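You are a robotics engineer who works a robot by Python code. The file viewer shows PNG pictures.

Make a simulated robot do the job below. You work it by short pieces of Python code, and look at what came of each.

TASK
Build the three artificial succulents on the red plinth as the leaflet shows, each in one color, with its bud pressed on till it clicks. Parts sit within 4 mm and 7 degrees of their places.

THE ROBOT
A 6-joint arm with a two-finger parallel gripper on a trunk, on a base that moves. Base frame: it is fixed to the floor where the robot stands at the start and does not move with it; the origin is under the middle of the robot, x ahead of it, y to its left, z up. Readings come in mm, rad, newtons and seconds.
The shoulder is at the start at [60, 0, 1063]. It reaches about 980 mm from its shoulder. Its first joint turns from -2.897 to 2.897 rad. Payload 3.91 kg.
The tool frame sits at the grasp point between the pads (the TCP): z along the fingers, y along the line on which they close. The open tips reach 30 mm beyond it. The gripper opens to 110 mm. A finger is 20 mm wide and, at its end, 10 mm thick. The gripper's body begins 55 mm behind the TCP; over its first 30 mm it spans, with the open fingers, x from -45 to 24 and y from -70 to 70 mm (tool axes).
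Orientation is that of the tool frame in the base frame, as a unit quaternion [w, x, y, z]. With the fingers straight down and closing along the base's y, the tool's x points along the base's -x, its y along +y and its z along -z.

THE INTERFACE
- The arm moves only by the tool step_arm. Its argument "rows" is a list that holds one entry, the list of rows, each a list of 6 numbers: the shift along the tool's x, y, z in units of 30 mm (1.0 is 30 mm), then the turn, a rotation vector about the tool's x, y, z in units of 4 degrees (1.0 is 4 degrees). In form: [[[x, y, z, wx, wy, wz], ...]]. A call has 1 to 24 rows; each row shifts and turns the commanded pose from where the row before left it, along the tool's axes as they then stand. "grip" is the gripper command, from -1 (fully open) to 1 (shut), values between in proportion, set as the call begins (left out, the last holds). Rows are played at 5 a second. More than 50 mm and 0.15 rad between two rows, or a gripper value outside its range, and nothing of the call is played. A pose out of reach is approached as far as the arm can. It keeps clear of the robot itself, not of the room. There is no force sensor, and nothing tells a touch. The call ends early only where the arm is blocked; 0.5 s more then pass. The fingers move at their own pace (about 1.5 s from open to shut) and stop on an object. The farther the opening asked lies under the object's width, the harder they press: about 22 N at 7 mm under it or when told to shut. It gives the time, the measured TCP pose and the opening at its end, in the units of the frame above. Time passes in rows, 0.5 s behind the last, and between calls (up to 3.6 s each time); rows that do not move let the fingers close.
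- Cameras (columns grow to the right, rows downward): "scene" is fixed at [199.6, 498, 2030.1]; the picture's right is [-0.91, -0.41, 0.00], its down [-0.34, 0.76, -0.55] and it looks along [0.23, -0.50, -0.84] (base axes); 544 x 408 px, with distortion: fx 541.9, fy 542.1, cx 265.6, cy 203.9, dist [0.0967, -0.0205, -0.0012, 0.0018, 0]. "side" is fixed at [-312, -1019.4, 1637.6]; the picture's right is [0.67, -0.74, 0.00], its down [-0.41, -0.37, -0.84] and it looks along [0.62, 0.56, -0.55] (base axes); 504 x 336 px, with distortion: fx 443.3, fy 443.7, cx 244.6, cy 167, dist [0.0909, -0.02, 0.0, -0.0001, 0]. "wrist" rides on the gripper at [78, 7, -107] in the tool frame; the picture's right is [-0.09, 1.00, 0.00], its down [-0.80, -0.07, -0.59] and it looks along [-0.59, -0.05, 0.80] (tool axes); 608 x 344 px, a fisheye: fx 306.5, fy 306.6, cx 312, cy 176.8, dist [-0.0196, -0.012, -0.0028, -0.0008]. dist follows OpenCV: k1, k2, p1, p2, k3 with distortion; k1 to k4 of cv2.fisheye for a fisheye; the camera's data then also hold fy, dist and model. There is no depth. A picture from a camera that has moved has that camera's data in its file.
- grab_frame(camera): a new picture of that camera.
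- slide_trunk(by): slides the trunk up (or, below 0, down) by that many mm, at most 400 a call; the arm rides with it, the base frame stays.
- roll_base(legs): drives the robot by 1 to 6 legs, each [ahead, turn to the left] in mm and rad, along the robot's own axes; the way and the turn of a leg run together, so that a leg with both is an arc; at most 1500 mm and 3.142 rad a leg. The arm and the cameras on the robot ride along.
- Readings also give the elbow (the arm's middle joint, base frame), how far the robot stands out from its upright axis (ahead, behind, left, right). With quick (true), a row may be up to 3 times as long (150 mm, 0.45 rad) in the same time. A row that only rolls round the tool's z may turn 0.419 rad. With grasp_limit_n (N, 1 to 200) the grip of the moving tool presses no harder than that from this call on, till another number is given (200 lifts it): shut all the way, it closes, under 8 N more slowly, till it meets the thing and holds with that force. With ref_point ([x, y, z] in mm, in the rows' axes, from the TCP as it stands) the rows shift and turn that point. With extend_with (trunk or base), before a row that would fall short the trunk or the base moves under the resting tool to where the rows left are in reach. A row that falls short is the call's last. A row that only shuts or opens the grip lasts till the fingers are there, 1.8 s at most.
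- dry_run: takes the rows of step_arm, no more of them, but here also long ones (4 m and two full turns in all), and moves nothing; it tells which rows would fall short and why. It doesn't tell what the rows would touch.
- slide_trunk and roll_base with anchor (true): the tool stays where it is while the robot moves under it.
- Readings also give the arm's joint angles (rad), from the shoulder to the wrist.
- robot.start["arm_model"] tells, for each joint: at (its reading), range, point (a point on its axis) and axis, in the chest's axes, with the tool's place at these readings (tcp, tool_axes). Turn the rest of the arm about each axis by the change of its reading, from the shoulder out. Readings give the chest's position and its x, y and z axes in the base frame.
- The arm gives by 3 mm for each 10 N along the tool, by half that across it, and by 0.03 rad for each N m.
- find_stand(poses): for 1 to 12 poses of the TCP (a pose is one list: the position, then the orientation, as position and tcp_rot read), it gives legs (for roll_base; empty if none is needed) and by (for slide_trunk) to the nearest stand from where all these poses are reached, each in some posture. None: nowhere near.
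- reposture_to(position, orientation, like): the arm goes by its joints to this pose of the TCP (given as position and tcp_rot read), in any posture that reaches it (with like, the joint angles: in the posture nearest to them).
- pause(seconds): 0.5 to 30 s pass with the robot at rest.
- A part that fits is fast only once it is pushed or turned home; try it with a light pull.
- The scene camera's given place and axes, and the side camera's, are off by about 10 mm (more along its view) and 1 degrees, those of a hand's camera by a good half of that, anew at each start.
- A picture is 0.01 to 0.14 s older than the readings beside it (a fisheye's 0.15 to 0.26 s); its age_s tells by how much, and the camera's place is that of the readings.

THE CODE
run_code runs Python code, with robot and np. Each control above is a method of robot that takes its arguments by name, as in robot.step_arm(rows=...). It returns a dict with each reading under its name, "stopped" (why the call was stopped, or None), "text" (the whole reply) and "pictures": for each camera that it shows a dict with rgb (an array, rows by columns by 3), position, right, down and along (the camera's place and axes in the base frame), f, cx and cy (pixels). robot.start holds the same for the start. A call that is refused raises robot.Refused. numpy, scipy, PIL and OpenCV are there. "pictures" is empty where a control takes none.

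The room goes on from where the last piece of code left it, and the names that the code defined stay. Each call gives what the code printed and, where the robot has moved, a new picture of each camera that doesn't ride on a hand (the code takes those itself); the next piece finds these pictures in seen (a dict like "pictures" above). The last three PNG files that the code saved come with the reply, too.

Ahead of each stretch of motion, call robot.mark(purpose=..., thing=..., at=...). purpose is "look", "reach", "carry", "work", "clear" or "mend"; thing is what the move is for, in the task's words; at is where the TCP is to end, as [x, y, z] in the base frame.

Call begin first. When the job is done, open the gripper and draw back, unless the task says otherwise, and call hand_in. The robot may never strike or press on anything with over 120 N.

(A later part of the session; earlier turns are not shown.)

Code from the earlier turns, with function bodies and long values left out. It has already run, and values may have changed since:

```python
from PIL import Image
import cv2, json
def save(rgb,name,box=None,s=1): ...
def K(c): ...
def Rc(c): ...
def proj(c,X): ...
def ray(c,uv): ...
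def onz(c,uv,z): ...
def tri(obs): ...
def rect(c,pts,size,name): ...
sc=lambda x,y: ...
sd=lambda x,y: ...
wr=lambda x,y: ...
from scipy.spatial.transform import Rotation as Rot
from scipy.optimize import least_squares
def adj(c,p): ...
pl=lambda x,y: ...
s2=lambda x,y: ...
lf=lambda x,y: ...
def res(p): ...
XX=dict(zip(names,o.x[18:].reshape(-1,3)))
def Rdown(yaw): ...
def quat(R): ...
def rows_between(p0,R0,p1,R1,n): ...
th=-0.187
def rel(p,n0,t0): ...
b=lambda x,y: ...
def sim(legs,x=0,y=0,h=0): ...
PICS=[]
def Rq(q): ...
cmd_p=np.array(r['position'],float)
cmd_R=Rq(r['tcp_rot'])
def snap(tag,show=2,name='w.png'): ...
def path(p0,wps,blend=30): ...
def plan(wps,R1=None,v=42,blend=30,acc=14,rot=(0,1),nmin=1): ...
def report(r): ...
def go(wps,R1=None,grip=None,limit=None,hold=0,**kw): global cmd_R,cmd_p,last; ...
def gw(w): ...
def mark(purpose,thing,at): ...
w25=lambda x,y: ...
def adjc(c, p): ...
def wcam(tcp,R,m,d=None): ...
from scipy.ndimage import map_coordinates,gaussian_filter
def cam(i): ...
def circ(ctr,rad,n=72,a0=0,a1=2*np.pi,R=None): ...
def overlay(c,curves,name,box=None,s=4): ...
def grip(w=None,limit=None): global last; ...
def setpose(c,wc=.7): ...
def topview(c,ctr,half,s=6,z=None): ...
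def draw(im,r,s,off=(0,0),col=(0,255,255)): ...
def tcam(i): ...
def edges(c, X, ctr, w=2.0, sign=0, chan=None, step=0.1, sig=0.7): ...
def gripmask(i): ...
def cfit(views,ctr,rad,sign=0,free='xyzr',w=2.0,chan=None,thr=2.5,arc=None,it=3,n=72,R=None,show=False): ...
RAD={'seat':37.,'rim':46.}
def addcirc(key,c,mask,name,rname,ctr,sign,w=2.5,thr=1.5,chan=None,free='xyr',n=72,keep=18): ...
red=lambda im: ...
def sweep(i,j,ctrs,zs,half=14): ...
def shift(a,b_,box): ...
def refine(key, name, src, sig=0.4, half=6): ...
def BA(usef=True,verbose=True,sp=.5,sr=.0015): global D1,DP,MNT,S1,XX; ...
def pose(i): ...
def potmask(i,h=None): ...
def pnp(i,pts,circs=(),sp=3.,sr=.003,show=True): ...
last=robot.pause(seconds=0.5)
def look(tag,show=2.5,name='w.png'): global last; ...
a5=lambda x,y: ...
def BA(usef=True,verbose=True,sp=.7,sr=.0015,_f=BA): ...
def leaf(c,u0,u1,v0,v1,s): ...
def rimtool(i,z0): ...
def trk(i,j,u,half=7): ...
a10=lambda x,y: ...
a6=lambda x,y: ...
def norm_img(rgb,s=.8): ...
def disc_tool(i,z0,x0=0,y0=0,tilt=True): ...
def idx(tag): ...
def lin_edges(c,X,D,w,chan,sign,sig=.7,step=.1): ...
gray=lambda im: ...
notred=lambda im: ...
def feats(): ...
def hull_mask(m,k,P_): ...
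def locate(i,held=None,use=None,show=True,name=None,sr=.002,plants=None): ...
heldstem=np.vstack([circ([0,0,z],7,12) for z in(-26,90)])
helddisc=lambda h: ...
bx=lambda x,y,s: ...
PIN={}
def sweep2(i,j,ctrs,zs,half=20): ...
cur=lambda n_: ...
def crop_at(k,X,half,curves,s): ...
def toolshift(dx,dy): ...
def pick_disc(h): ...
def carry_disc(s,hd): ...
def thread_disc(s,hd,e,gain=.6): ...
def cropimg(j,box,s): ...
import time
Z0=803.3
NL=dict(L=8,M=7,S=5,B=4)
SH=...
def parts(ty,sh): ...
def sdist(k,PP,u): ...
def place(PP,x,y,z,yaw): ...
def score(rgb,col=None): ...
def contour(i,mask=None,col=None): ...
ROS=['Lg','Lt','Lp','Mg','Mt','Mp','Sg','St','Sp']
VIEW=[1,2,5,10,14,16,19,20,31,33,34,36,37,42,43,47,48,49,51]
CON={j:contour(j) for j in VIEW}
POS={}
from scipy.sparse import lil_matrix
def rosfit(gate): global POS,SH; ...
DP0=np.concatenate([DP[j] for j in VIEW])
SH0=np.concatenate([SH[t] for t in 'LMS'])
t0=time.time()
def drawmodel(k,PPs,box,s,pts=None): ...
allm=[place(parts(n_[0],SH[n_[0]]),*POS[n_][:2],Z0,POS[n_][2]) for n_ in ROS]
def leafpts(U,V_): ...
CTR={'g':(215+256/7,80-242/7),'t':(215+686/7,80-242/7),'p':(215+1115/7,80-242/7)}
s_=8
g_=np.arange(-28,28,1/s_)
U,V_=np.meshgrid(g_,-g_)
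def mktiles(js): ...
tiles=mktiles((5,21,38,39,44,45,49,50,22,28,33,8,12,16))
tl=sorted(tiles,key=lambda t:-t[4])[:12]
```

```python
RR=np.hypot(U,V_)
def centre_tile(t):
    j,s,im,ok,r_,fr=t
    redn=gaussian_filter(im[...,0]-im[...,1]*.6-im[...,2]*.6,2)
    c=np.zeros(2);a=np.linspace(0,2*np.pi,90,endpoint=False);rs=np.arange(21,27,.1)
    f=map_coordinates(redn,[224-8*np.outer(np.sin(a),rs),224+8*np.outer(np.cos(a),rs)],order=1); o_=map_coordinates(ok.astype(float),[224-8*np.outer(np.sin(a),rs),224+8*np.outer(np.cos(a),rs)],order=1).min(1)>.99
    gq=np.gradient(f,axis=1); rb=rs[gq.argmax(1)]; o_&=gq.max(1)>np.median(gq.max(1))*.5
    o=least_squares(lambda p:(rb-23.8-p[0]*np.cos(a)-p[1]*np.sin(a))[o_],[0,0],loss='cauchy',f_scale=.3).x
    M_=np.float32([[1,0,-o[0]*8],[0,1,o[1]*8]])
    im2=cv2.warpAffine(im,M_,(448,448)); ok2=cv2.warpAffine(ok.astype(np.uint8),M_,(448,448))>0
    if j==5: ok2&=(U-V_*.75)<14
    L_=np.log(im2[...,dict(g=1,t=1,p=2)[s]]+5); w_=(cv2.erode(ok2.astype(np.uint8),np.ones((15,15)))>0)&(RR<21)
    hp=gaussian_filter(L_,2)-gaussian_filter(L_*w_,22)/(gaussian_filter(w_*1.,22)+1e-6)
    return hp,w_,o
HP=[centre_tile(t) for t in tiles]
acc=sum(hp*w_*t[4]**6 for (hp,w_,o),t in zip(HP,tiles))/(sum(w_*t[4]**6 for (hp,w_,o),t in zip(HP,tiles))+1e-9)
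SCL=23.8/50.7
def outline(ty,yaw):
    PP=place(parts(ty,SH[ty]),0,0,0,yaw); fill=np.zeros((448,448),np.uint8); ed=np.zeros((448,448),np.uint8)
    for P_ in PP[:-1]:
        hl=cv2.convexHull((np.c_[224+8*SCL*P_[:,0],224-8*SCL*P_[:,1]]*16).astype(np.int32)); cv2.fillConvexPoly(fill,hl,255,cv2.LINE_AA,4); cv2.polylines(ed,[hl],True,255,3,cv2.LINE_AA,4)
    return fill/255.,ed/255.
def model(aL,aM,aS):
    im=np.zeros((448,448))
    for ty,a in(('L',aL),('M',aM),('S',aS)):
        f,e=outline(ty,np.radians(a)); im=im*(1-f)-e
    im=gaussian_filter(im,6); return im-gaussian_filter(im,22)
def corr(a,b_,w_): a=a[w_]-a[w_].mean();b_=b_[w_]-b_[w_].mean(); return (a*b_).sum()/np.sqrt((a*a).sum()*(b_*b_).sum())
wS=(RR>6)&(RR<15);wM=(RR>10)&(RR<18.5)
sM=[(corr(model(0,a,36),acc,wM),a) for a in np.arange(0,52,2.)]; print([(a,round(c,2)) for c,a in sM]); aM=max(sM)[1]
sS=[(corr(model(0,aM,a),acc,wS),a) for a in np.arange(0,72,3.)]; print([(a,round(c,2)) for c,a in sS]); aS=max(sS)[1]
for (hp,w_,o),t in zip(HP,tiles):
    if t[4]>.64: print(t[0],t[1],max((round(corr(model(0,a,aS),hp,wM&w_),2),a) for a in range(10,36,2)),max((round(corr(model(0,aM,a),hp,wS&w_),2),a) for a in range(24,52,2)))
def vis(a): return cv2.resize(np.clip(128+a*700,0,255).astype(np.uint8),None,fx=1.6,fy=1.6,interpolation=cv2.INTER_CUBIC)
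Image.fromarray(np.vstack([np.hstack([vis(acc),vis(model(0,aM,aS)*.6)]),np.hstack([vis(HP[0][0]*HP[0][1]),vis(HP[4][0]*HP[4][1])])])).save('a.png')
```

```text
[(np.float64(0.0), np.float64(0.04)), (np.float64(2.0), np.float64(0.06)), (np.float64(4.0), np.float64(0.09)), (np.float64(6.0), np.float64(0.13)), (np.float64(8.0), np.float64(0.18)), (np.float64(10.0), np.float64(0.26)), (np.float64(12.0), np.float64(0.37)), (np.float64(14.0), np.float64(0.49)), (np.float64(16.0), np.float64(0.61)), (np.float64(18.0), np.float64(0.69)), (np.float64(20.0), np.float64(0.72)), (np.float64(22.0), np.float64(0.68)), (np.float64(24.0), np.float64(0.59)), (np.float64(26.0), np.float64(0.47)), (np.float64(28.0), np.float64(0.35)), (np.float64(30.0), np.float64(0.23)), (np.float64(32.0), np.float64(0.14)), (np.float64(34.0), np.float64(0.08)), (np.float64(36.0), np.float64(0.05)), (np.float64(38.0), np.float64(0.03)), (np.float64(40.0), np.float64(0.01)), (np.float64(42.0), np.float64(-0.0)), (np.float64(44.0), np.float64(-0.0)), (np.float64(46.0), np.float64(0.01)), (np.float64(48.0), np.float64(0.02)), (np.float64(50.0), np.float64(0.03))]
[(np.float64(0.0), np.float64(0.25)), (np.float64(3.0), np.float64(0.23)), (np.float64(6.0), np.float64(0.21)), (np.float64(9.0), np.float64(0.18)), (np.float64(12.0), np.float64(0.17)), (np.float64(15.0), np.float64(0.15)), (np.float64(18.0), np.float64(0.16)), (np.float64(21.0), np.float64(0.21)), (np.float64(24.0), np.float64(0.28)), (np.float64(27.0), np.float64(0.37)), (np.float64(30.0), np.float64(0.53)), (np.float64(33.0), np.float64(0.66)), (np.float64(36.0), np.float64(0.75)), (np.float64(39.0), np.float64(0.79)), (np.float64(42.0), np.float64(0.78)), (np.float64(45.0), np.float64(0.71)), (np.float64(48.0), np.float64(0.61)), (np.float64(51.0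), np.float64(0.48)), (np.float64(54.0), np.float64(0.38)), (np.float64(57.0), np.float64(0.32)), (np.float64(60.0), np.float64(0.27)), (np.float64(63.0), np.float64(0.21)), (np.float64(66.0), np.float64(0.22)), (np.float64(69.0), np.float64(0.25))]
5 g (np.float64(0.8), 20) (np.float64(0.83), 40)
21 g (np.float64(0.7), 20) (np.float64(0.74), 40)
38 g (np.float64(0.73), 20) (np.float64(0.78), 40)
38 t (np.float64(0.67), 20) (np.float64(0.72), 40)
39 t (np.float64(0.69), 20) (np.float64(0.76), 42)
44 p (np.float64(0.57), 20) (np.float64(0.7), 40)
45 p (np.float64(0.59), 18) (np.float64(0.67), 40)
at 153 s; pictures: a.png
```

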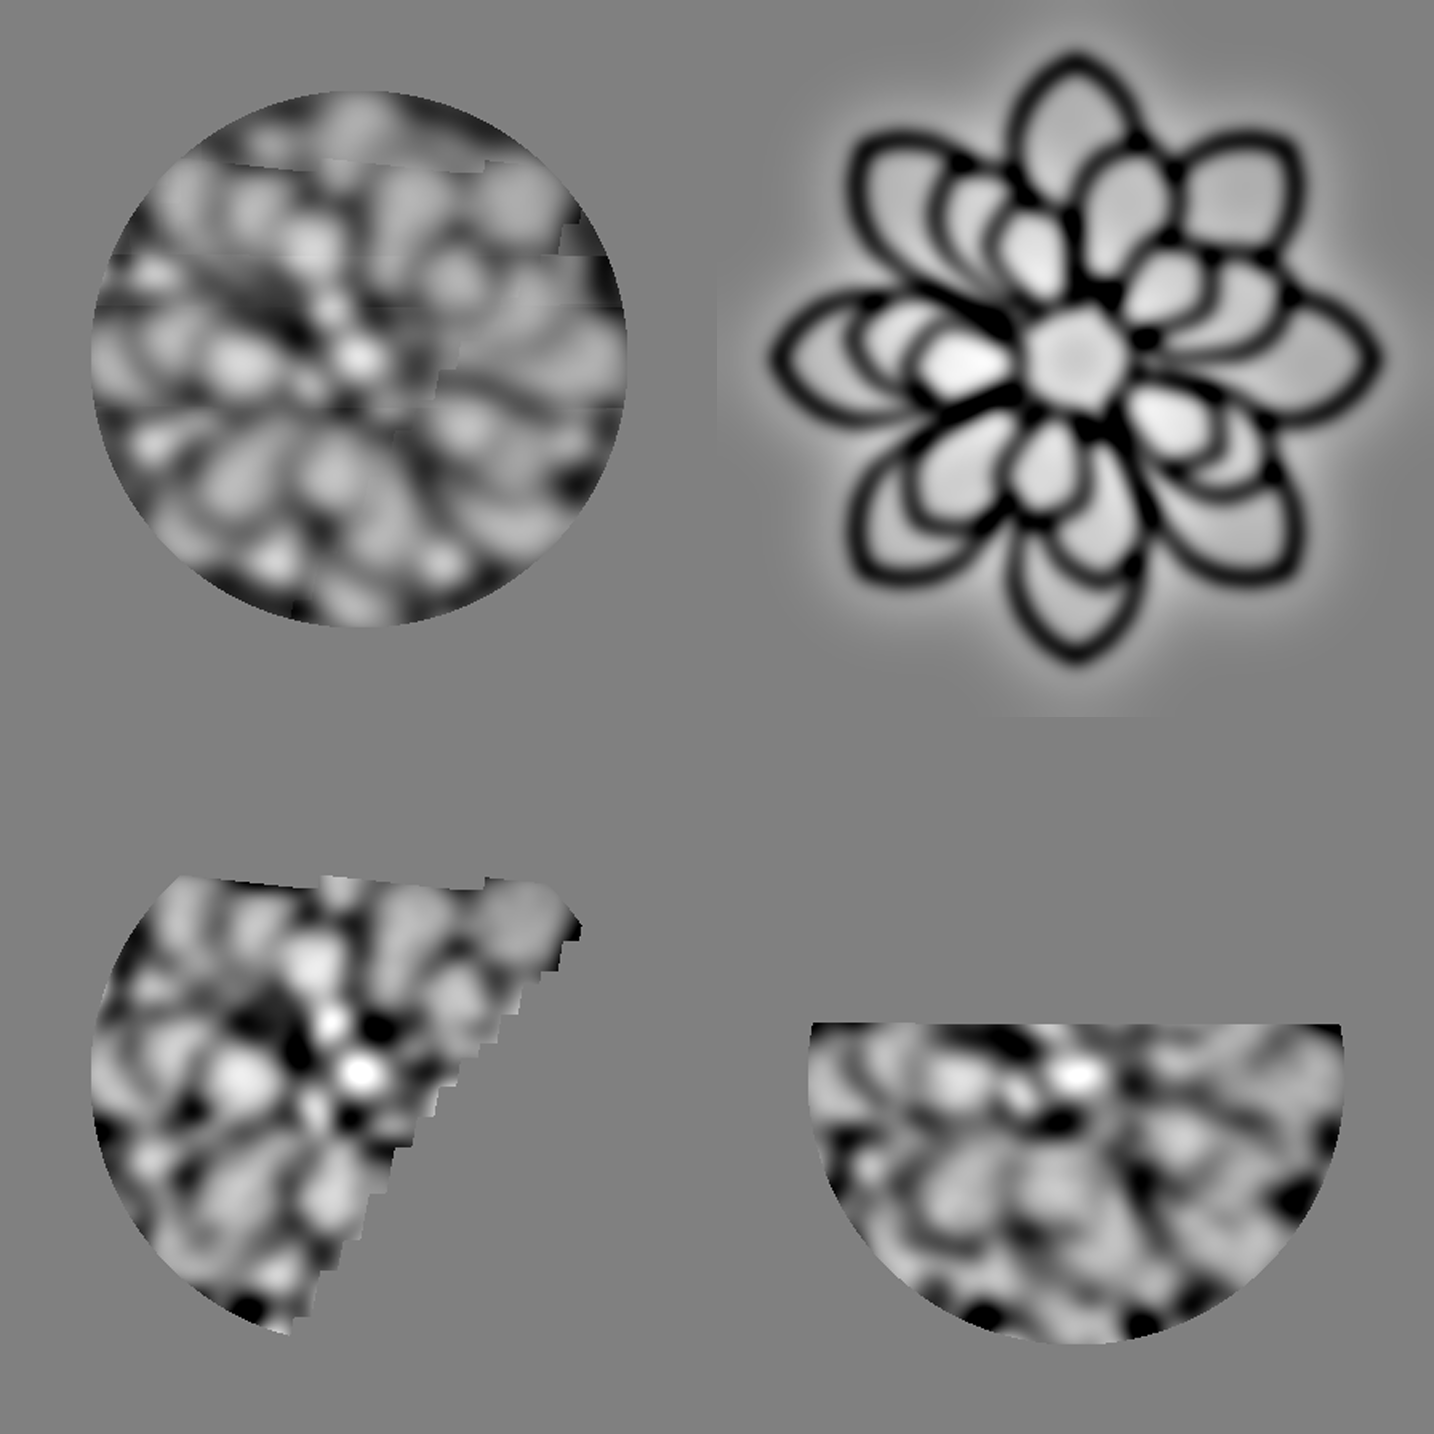

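```python
GOAL=dict(L=0.,M=np.radians(-70.),S=np.radians(-50.),B=np.radians(29.)); THP=np.radians(-10.52)
def collect(i,held,w_=1.5,extra=None,d=None):
    c=PICS[i]; m=gripmask(i)
    if held is not None: hull_mask(m,tcam(i),held)
    k=wcam(c['tcp'],c['R'],MNT,DP[i] if d is None else d); k['rgb']=c['rgb']
    if extra is not None:
        for P_ in extra(i,k): 
            if len(P_): cv2.fillConvexPoly(m,cv2.convexHull(np.round(P_).astype(np.int32)),1)
    m=cv2.dilate(m,np.ones((3,3),np.uint8)); mp=m.copy(); E=[]
    for s in 'gtp': hull_mask(mp,k,np.vstack([circ(XX['rim'+s]+[0,0,dz],r_,24) for dz,r_ in((0,53),(-37,52),(-60,40))]))
    for nm,X,D,ch,sg,thr in feats():
        u,st=lin_edges(k,X,D,w_,ch,sg); mm=m if nm.startswith('rim') else mp
        ok=(st>thr)&(u[:,1]>2)&(u[:,1]<340)&(np.hypot(u[:,0]-312,u[:,1]-176.8)<300)&(u[:,0]>3)&(u[:,0]<604)
        ok&=mm[np.clip(u[:,1].round().astype(int),0,343),np.clip(u[:,0].round().astype(int),0,607)]==0
        if ok.sum()>3:
            tg=np.cross(D[ok],[0,0,1.]); t2=proj(k,X[ok]+tg*.5)-proj(k,X[ok]); t2/=np.linalg.norm(t2,axis=1)[:,None]
            E.append((nm,X[ok],u[ok],np.c_[-t2[:,1],t2[:,0]],D[ok]))
    return E
JS=[33,34,35,38,39,40,44,45,46,49,50,51]
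HELD={j:(heldstem if j<36 else helddisc(np.array([-2. if j<42 else .3,0,32.3]))) for j in JS}
for j in JS: locate(j,HELD[j],show=False)
pln=['plAplB','plBplC','plCplD','plDplA']
for it in range(2):
    ES={j:collect(j,HELD[j],2.) for j in JS}
    def res(p,full=False):
        m=MNT.copy(); m[3:]+=p[20:23]; r=[];info={}
        for q,j in enumerate(JS):
            d=p[23+6*q:29+6*q]; c=PICS[j]; k=wcam(c['tcp'],c['R'],m,d)
            for nm,X,u,n2,D in ES[j]:
                if nm[0]=='r': a='gtp'.index(nm[3]); X2=X+p[3*a:3*a+3]+D*p[19]
                else: a=pln.index(nm); X2=X+D*(p[9+a]+p[13+a]*((X-X.mean(0)*0-(XX[nm[:3]]+XX[nm[3:]])/2)@np.cross(D[0],[0,0,1.]))[:,None]/200)+[0,0,p[17]]
                e=((proj(k,X2)-u)*n2).sum(1); r.append(e/.3/2); info[j,nm]=round(float(np.median(e)),2)
            r+=[(c['tcp']+d[:3]-(c['tcp_read']*.7+c['cmd_p']*.3))/.8,d[3:]/.001]
        r+=[p[:19]/1.,[p[19]/.15],p[20:23]/.001]
        return info if full else np.concatenate(r)
    o=least_squares(res,np.r_[np.zeros(23),np.concatenate([DP[j] for j in JS])],loss='soft_l1',x_scale='jac'); p=o.x
    print('rims',p[:9].round(2),'edges',p[9:17].round(2),'z',p[17].round(2),'R',p[19].round(2),'mnt',p[20:23].round(4))
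    for q,j in enumerate(JS): DP[j]=p[23+6*q:29+6*q]
    for a,s in enumerate('gtp'): XX['rim'+s]=XX['rim'+s]+p[3*a:3*a+3]
    C=(XX['plA']+XX['plB']+XX['plC']+XX['plD'])/4; new={n_:XX[n_]+[0,0,p[17]] for n_ in('plA','plB','plC','plD')}
    for a,nm in enumerate(pln):
        d=np.cross(XX[nm[3:]]-XX[nm[:3]],[0,0,1.]); d/=np.linalg.norm(d); d*=np.sign(d@(XX[nm[:3]]-C))
        for n_ in(nm[:3],nm[3:]): new[n_]=new[n_]+d*(p[9+a]+p[13+a]*((XX[n_]-(XX[nm[:3]]+XX[nm[3:]])/2)@np.cross(d,[0,0,1.]))/200)
    inf=res(p,True); XX.update(new); RAD['rim']+=p[19]; MNT[3:]+=p[20:23]
for j in JS: print(j,PICS[j]['tag'],(pose(j)[0]-PICS[j]['tcp_read']).round(2),DP[j][3:].round(4),{k[1]:v for k,v in inf.items() if k[0]==j})
print({n_:XX[n_].round(2) for n_ in('rimg','rimt','rimp','plA','plB','plC','plD')})
```

```text
rims [-0.63 -0.27 -0.29  0.25 -0.4  -0.28 -0.78 -0.16 -0.19] edges [ 0.6   0.95 -0.05  0.11  2.55 -0.61 -0.54 -0.34] z -0.23 R -0.05 mnt [ 0.     -0.0001 -0.0004]
rims [-0.11 -0.05 -0.08 -0.1  -0.07 -0.08 -0.09 -0.09 -0.09] edges [ 0.07  0.09 -0.09 -0.06  0.17  0.03 -0.15 -0.02] z -0.08 R 0.01 mnt [ 0.      0.0001 -0.0001]
33 stp_over [ 1.24  0.09 -0.16] [ 0.0001  0.     -0.003 ] {'rimg': -0.01, 'rimt': 0.11, 'rimp': -0.13, 'plAplB': -0.11, 'plBplC': -0.18, 'plDplA': -0.04}
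34 stp_in [0.81 0.12 0.4 ] [-0.0004  0.0016  0.0014] {'rimg': -0.19, 'rimt': 0.14, 'rimp': 0.01, 'plAplB': -0.08, 'plBplC': -0.1, 'plDplA': -0.06}
35 stp_rel [-0.49 -0.75  0.32] [-0.0004  0.0009  0.0021] {'rimg': -0.1, 'rimt': 0.15, 'rimp': 0.01, 'plAplB': 0.0, 'plBplC': -0.13, 'plDplA': -0.11}
38 dC_over [ 0.86  0.01 -0.37] [-0.0023 -0.0015 -0.0016] {'rimg': -0.14, 'rimt': -0.02, 'rimp': -0.13, 'plAplB': 0.2, 'plBplC': 0.0, 'plCplD': 0.15, 'plDplA': -0.02}
39 dC_on [ 0.43 -0.5   0.32] [-0.0017 -0.001  -0.0016] {'rimg': -0.17, 'rimt': 0.01, 'rimp': -0.11, 'plAplB': 0.13, 'plBplC': -0.09, 'plCplD': 0.12, 'plDplA': -0.05}
40 dC_down [0.14 0.13 1.53] [-0.0008 -0.0005 -0.0024] {'rimg': -0.06, 'rimt': 0.04, 'rimp': -0.22, 'plBplC': 0.03, 'plCplD': -0.05, 'plDplA': 0.18}
44 d_over_t [-0.15 -0.1   0.94] [ 0.     -0.0003 -0.    ] {'rimg': -0.0, 'rimt': -0.15, 'rimp': -0.07, 'plAplB': 0.08, 'plBplC': 0.01, 'plCplD': -0.24, 'plDplA': -0.01}
45 d_on_t [-0.14  0.09  0.76] [ 0.0001 -0.0002  0.0001] {'rimg': -0.0, 'rimt': -0.02, 'rimp': -0.0, 'plAplB': 0.08, 'plBplC': -0.04, 'plCplD': -0.23, 'plDplA': 0.02}
46 d_down_t [-0.11 -1.21  0.16] [0.0008 0.0005 0.0001] {'rimg': 0.0, 'rimt': 0.01, 'rimp': -0.0, 'plAplB': 0.21, 'plBplC': -0.2, 'plCplD': -0.08, 'plDplA': 0.06}
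49 d_over_p [-0.39 -0.27  0.47] [0.0013 0.0003 0.0005] {'rimg': -0.1, 'rimt': -0.0, 'rimp': 0.0, 'plAplB': 0.03, 'plBplC': -0.15, 'plDplA': -0.06}
50 d_on_p [ 1.08 -0.94  0.37] [0.0012 0.0003 0.0005] {'rimg': -0.08, 'rimt': 0.01, 'rimp': -0.0, 'plAplB': 0.08, 'plBplC': -0.1, 'plDplA': 0.03}
51 d_down_p [-0.35  0.81  1.07] [0.001  0.0002 0.002 ] {'rimt': 0.02, 'rimp': 0.01, 'plAplB': 0.01, 'plBplC': -0.11, 'plDplA': -0.15}
{'rimg': array([545.35, 181.32, 876.33]), 'rimt': array([521.42,  53.42, 876.56]), 'rimp': array([497.42, -74.59, 876.91]), 'plA': array([ 549.19, -149.76,  816.36]), 'plB': array([ 420.4 , -126.63,  816.45]), 'plC': array([493.13, 258.11, 816.3 ]), 'plD': array([620.88, 233.6 , 816.39])}
at 153 s; pictures: none, as the robot has not moved
```

```python
ZPIN=930.4
for s,ob in dict(g=[(44,w25(1294,296)),(46,wr(1187,398))],t=[(49,w25(1298,298)),(51,wr(1186,396))]).items():
    X,r_=tri([(cam(j),u) for j,u in ob]); print(s,(X-XX['rim'+s]).round(2),r_,[(onz(cam(j),u,ZPIN)[0]-XX['rim'+s]).round(2) for j,u in ob])
def locate(i,held=None,extra=None,show=True,name=None,sr=.0012):
    i%=len(PICS); c=PICS[i]; d=np.zeros(6); d[:3]=(c['tcp_read']-c['tcp'])*.5; d0=d.copy()
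    for w_ in(3.5,2,1.3,1.1):
        E=collect(i,held,w_,extra,d)
        def res(d):
            k=wcam(c['tcp'],c['R'],MNT,d)
            return np.concatenate([((proj(k,X)-u)*n2).sum(1)/.3 for nm,X,u,n2,D in E]+[np.tile(np.r_[(d-d0)[:3]/3,d[3:]/sr/2],16)])
        d=least_squares(res,d,loss='cauchy',x_scale=[1,1,1,.003,.003,.003]).x
    DP[i]=d; t_,R_=pose(i); k=cam(i)
    if show: print(c['tag'],'true',t_.round(2),'-cmd',(t_-c['cmd_p']).round(2),'-read',(t_-c['tcp_read']).round(2),'rot',Rot.from_matrix(R_@c['cmd_R'].T).as_rotvec().round(4),{nm:(len(u),round(float(np.median(((proj(k,X)-u)*n2).sum(1))),2)) for nm,X,u,n2,D in E})
    if name: overlay(k,[X for nm,X,u,n2,D in E],name,None,2.5)
    return t_,R_
FLIP=np.diag([-1.,1,-1]) # part frame (z up, x ahead) -> tool frame
def partpose(p): return p[:3],FLIP@Rot.from_rotvec([p[4],p[5],0]).as_matrix()@Rot.from_euler('z',p[3]).as_matrix()
def rosfit1(i,ty,p0,col,sig=(3,3,3,.2,.01,.01),name=None,gates=(6,3,1.5,1.5),mask=None):
    k=tcam(i); u=contour(i,mask,col); PP=parts(ty,SH[ty]); p=np.array(p0,float); p0=p.copy()
    mk=lambda p:PP@partpose(p)[1].T+p[:3]
    for gate in gates:
        uu=u[np.abs(sdist(k,mk(p),u))<gate]; uu=uu[::max(1,len(uu)//400)]
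        o=least_squares(lambda p:np.r_[sdist(k,mk(p),uu)/.6,np.tile((p-p0)/np.array(sig)/2,4)],p,loss='cauchy',x_scale=[1,1,1,.03,.03,.03]); p=o.x
    print(ty,'in tool',p[:3].round(2),'yaw',round(np.degrees(p[3]),1),'tilt',np.degrees(p[4:]).round(1),'n',len(uu),'med',round(np.median(np.abs(o.fun[:len(uu)]))*.6,2))
    if name:
        c0=proj(k,p[:3])[0]; Image.fromarray(drawmodel(k,[mk(p)],(int(c0[0])-135,max(0,int(c0[1])-105),int(c0[0])+135,min(344,int(c0[1])+105)),5,uu)).save(name)
    return p
def RY(psi): return Rdown(THP+psi)
def handyaw(R): return np.arctan2(-R[1,0],-R[0,0])-THP
p=cmd_p.copy()
mark('clear','gravel disc',[p[0],p[1],975])
grip(34)
c=snap('d_rel_p',0); setpose(c,.5)
Q=POS['Lg']; psi=Q[2]-THP-np.radians(45+22.5); print(np.degrees(psi))
mark('reach','large green rosette',[Q[0],Q[1],838])
go([[p[0],p[1],990],[Q[0],Q[1],975],[Q[0],Q[1],868]],RY(psi),v=46,acc=15,blend=[30,90],rot=(.2,.9),grip=gw(34) )
```

```text
g [-0.08  0.02 54.23] [array([ 0.1, -0.1]), array([-0.1,  0.2])] [array([ 0.11,  0.06, 54.07]), array([ 0.05,  0.34, 54.07])]
t [ 0.23  0.05 52.63] [array([ 0.3, -0.4]), array([-0.4,  0.5])] [array([-0.32, -1.04, 53.84]), array([-1.69, -1.6 , 53.84])]
t=153.6 pos=[497.3, -76.4, 897.7] err=[-1.3 -0.9 -2.4] rerr=[-0.0024 -0.0038 -0.0012] w=34.2 stop=None chestz=1061.9
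-22.5688310247698
t=157.3 pos=[573.7, -451.8, 867.4] err=[-0.1  2.8 -0.6] rerr=[-0.0038  0.0011  0.0017] w=34.2 stop=None chestz=1061.9
at 157 s; pictures: scene, side
```

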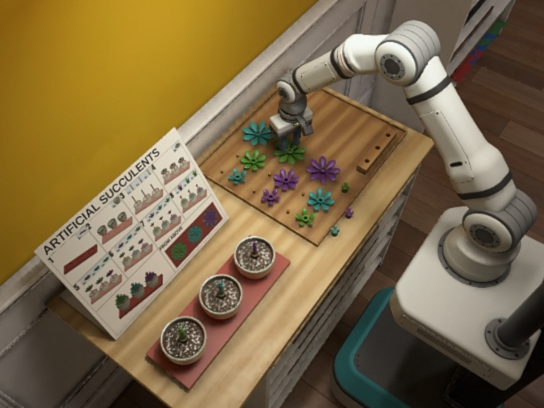

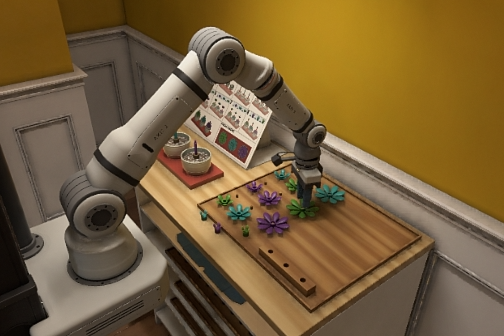

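```python
i=look('Lg_hover',2.5)
h=rosfit1(i,'L',[0,0,64,np.radians(22.5),0,0],'g',sig=(3,3,1.5,.2,.005,.005),name='a.png')
print(last['position'], cmd_R.T@(np.r_[POS['Lg'][:2],Z0]-np.array(last['position'])))
```

```text
L in tool [-0.1  -1.95 63.36] yaw 22.4 tilt [0.1 0.9] n 592 med 0.39
[573.7, -451.8, 867.6] [-1.58097472 -2.28433139 64.3       ]
at 158 s; pictures: scene, side, w.png, a.png
```

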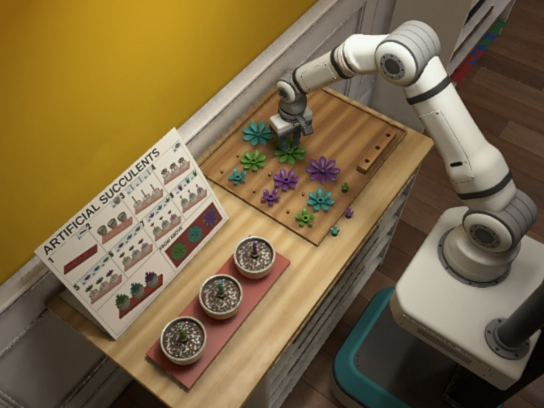

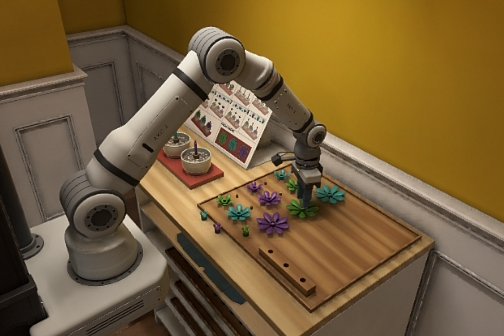

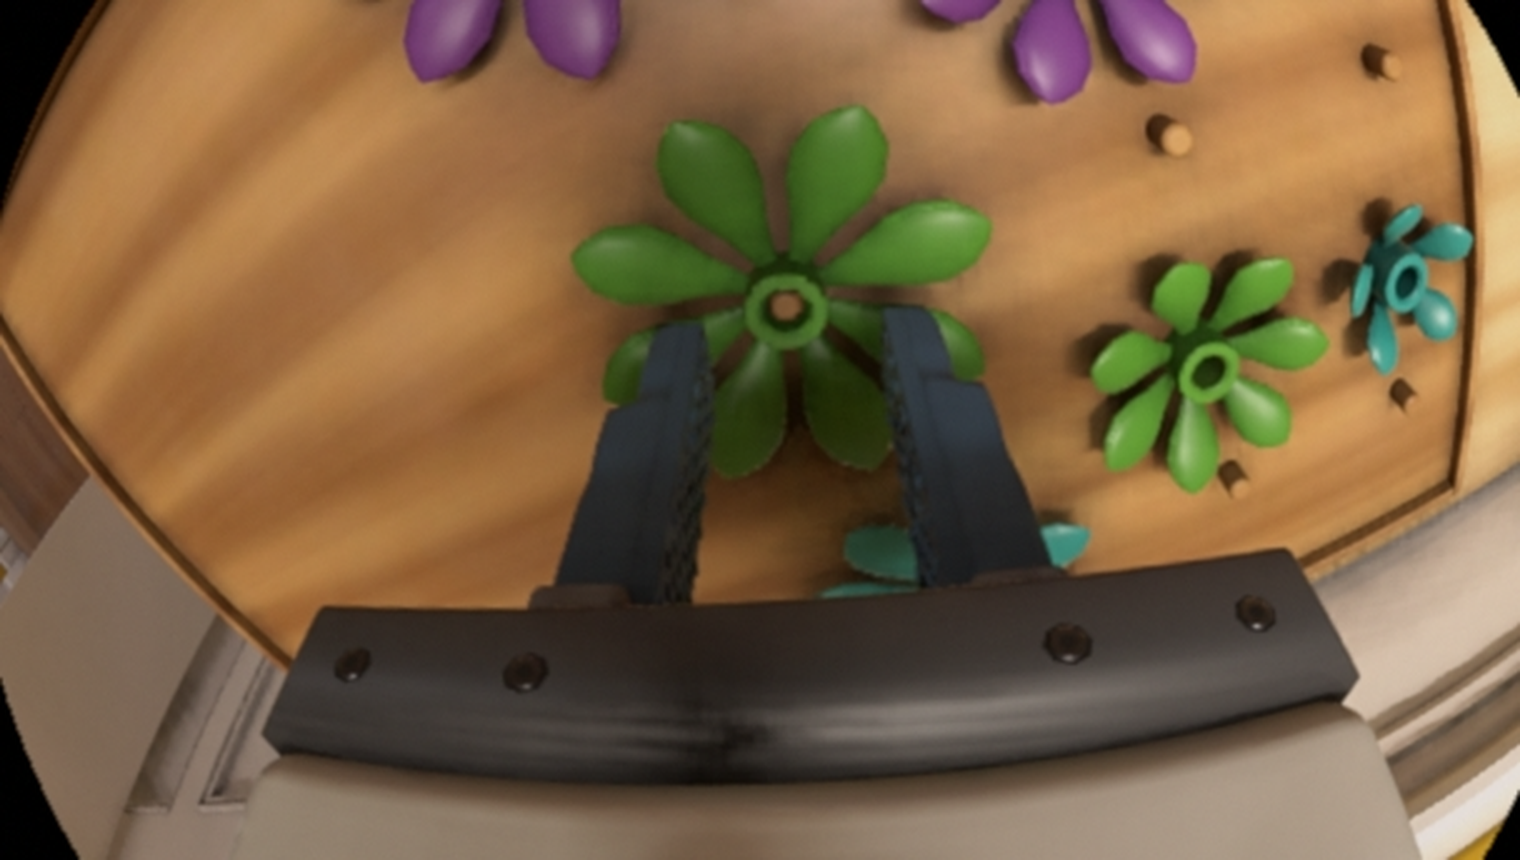

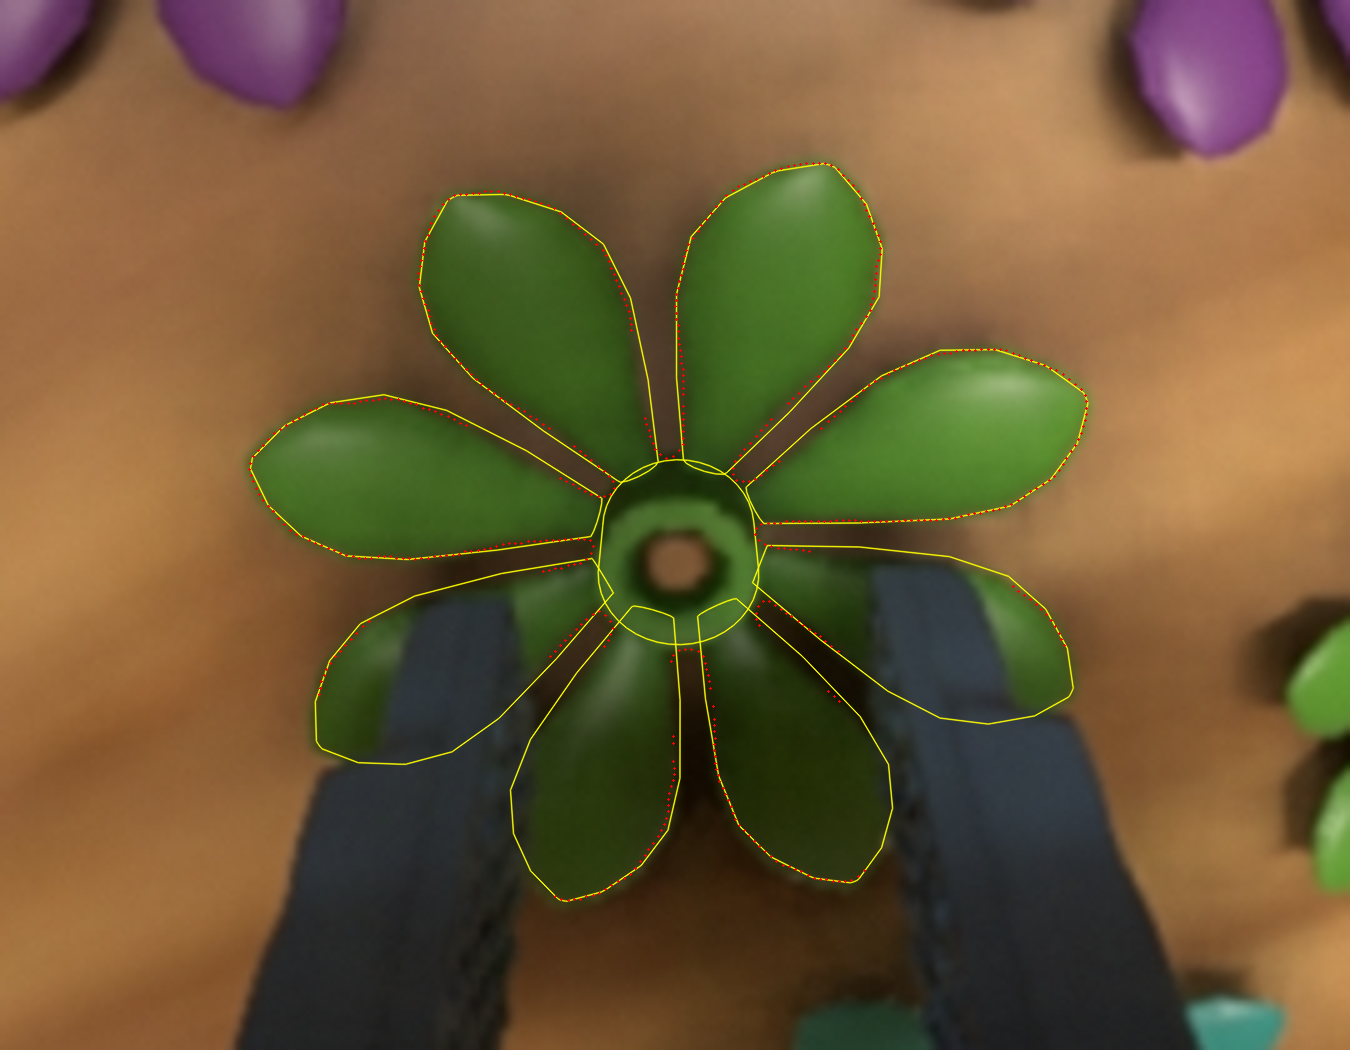

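```python
def gomulti(segs,grip=None,limit=None):
    global cmd_p,cmd_R,last
    rows=[]
    for wps,R1,kw in segs:
        r_,cmd_p,cmd_R=plan(wps,R1,**kw); rows+=r_
    assert len(rows)<=24
    a={}
    if grip is not None: a['grip']=float(grip)
    if limit is not None: a['grasp_limit_n']=limit
    r=robot.step_arm(rows=[rows],**a); last=r; report(r)
    if r['stopped']: print(r['text']); raise RuntimeError('stopped')
T=cmd_p+cmd_R@np.array([h[0],h[1]*.8,h[2]-34])
gomulti([([[T[0],T[1],cmd_p[2]-12]],None,dict(v=2,acc=10)),([T],None,dict(v=7,acc=6))],grip=gw(102))
grip(None,limit=12)
i=look('Lg_grip',2.5)
hL=rosfit1(i,'L',[0,0,34,np.radians(22.5),0,0],'g',sig=(3,3,1.5,.2,.01,.01),name='a.png')
```

```text
t=160.3 pos=[572.5, -454.4, 836.5] err=[-0.5  1.5 -2.1] rerr=[-0.0038  0.0011  0.0017] w=102.2 stop=None chestz=1062.3
t=161.5 pos=[572.8, -454.6, 837.0] err=[-0.2  1.3 -1.6] rerr=[-0.0038  0.0011  0.0017] w=86.3 stop=None chestz=1062.3
L in tool [ 0.29 -0.65 32.91] yaw 22.4 tilt [0.5 1.1] n 736 med 0.48
at 162 s; pictures: scene, side, w.png, a.png
```

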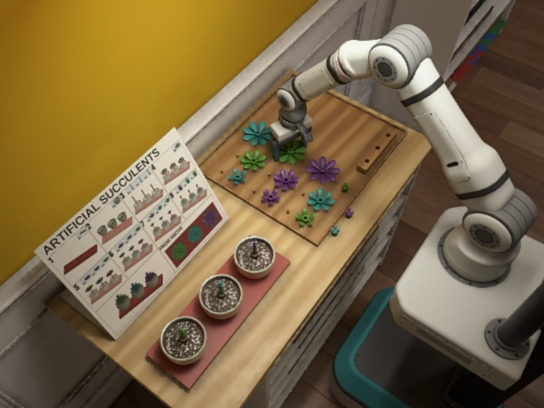

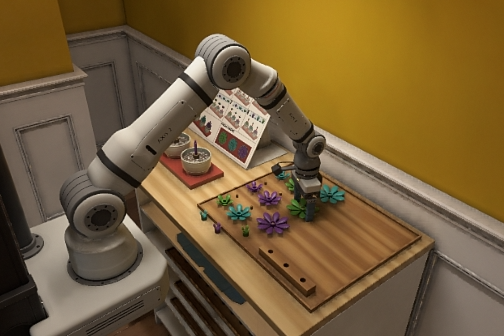

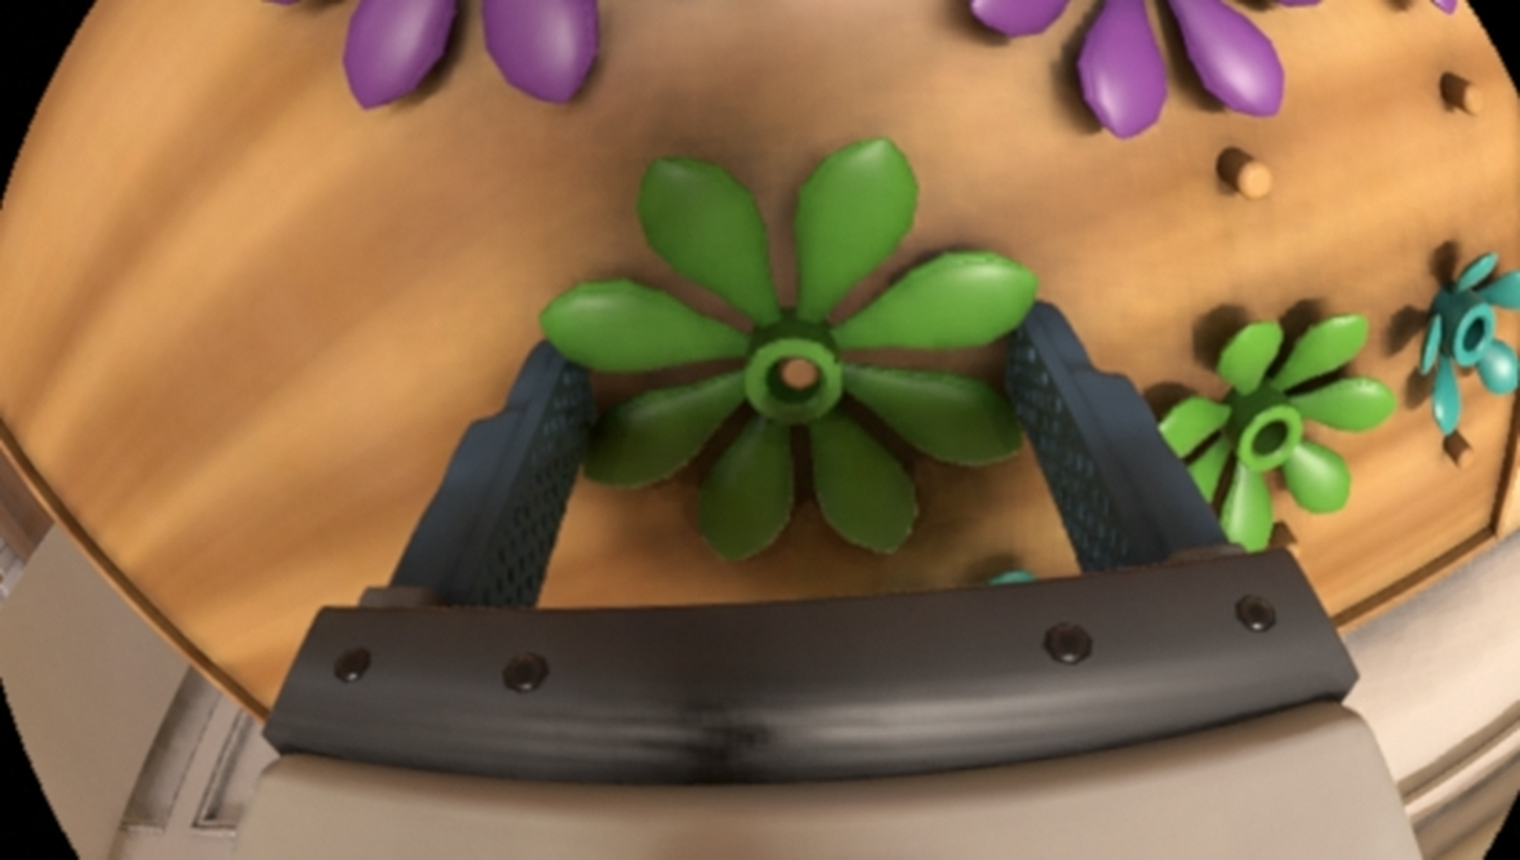

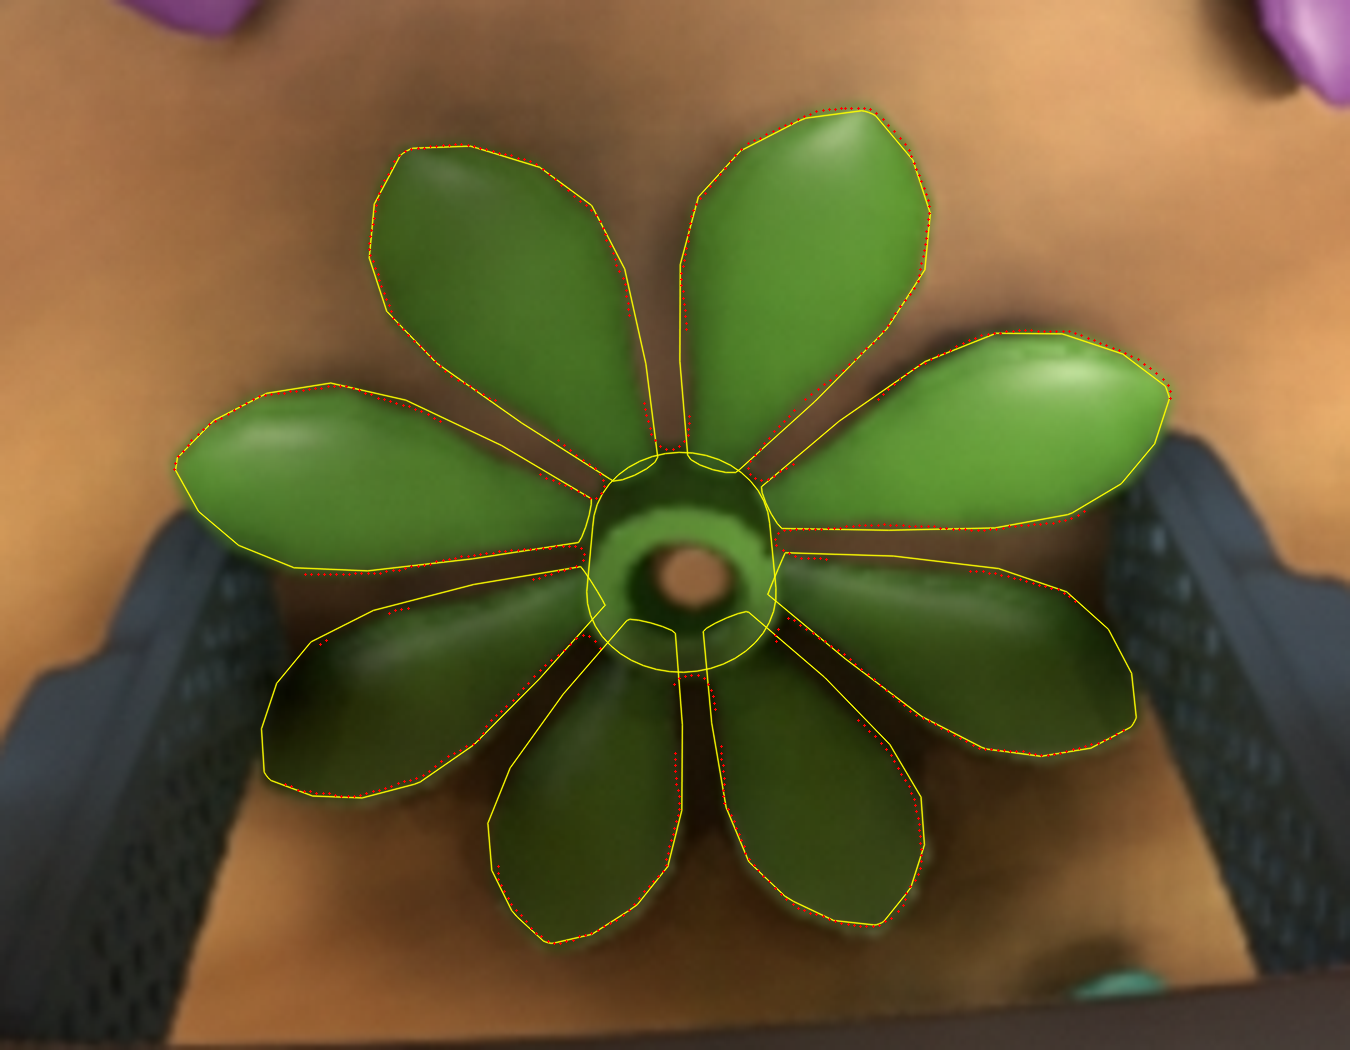

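```python
PIN['g']=np.r_[XX['rimg'][:2]+[.05,.1],ZPIN]; PIN['t']=np.r_[XX['rimt'][:2]+[0,-.4],ZPIN]; PIN['p']=np.r_[XX['rimp'][:2],ZPIN]
STACK={'g':[],'t':[],'p':[]}   # placed rosettes: (type, z, yaw)
def extra_masks(held):
    def f(i,k):
        out=[]
        if held is not None:
            ty,p=held; kk=tcam(i); out+=[proj(kk,P_) for P_ in parts(ty,SH[ty])@partpose(p)[1].T+p[:3]]
        for s in 'gtp':
            out.append(proj(k,np.vstack([circ([*PIN[s][:2],z],5,8) for z in(870,931)])))
            for ty,z,yaw in STACK[s]: out+=[proj(k,P_) for P_ in place(parts(ty,SH[ty]),*PIN[s][:2],z,yaw)]
        return out
    return f
def goal_psi(ty,h,near):
    per=2*np.pi/NL[ty]; psi=GOAL[ty]-h[3]; return psi+np.round((near-psi)/per)*per
def carry_ros(ty,s,h,near,name='w.png'):
    psi=goal_psi(ty,h,near); R1=RY(psi); T=PIN[s]-R1@np.r_[h[:2],0]-np.array([.3,1.,0]); zh=ZPIN+h[2]+6+2.5
    mark('carry',f"{dict(L='large',M='medium',S='small')[ty]} {dict(g='green',t='teal',p='purple')[s]} rosette",[T[0],T[1],ZB[ty]+h[2]])
    p=cmd_p.copy()
    go([[p[0],p[1],zh+30],[T[0],T[1],zh+30],[T[0],T[1],zh]],R1,v=49,acc=15,blend=[80,26],rot=(.15,.85))
    i=look(f'{ty}{s}_over',2.5,name); print('psi',np.degrees(psi).round(1)); return i
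ZB=dict(L=879.8,M=891.9,S=904.9)
iLg=i
i=carry_ros('L','g',hL,np.radians(-22))
h2=rosfit1(i,'L',hL,'g',sig=(2,2,.5,.1,.01,.01),name='a.png',gates=(3,1.5,1.5))
t_,R_=locate(i,None,extra_masks(('L',h2)),name='b.png')
print('to pin (tool)',(R_.T@(PIN['g']-t_)-h2[:3]).round(2))
```

```text
t=166.5 pos=[545.0, 182.8, 969.3] err=[-0.7  2.  -2.5] rerr=[-0.0052  0.0036 -0.0005] w=86.2 stop=None chestz=1062.3
psi -22.4
L in tool [-0.04 -0.9  33.37] yaw 22.5 tilt [-1.  -0.3] n 474 med 0.52
Lg_over true [545.5  183.7  968.74] -cmd [-0.19  2.89 -3.07] -read [ 0.4   1.   -0.56] rot [-0.0038  0.0016 -0.003 ] {'rimg': (49, -0.02), 'rimt': (45, 0.01), 'rimp': (65, -0.09), 'plBplC': (82, 0.01), 'plCplD': (4, 0.38)}
to pin (tool) [-1.09 -0.9   4.98]
at 167 s; pictures: scene, side, w.png, a.png, b.png
```

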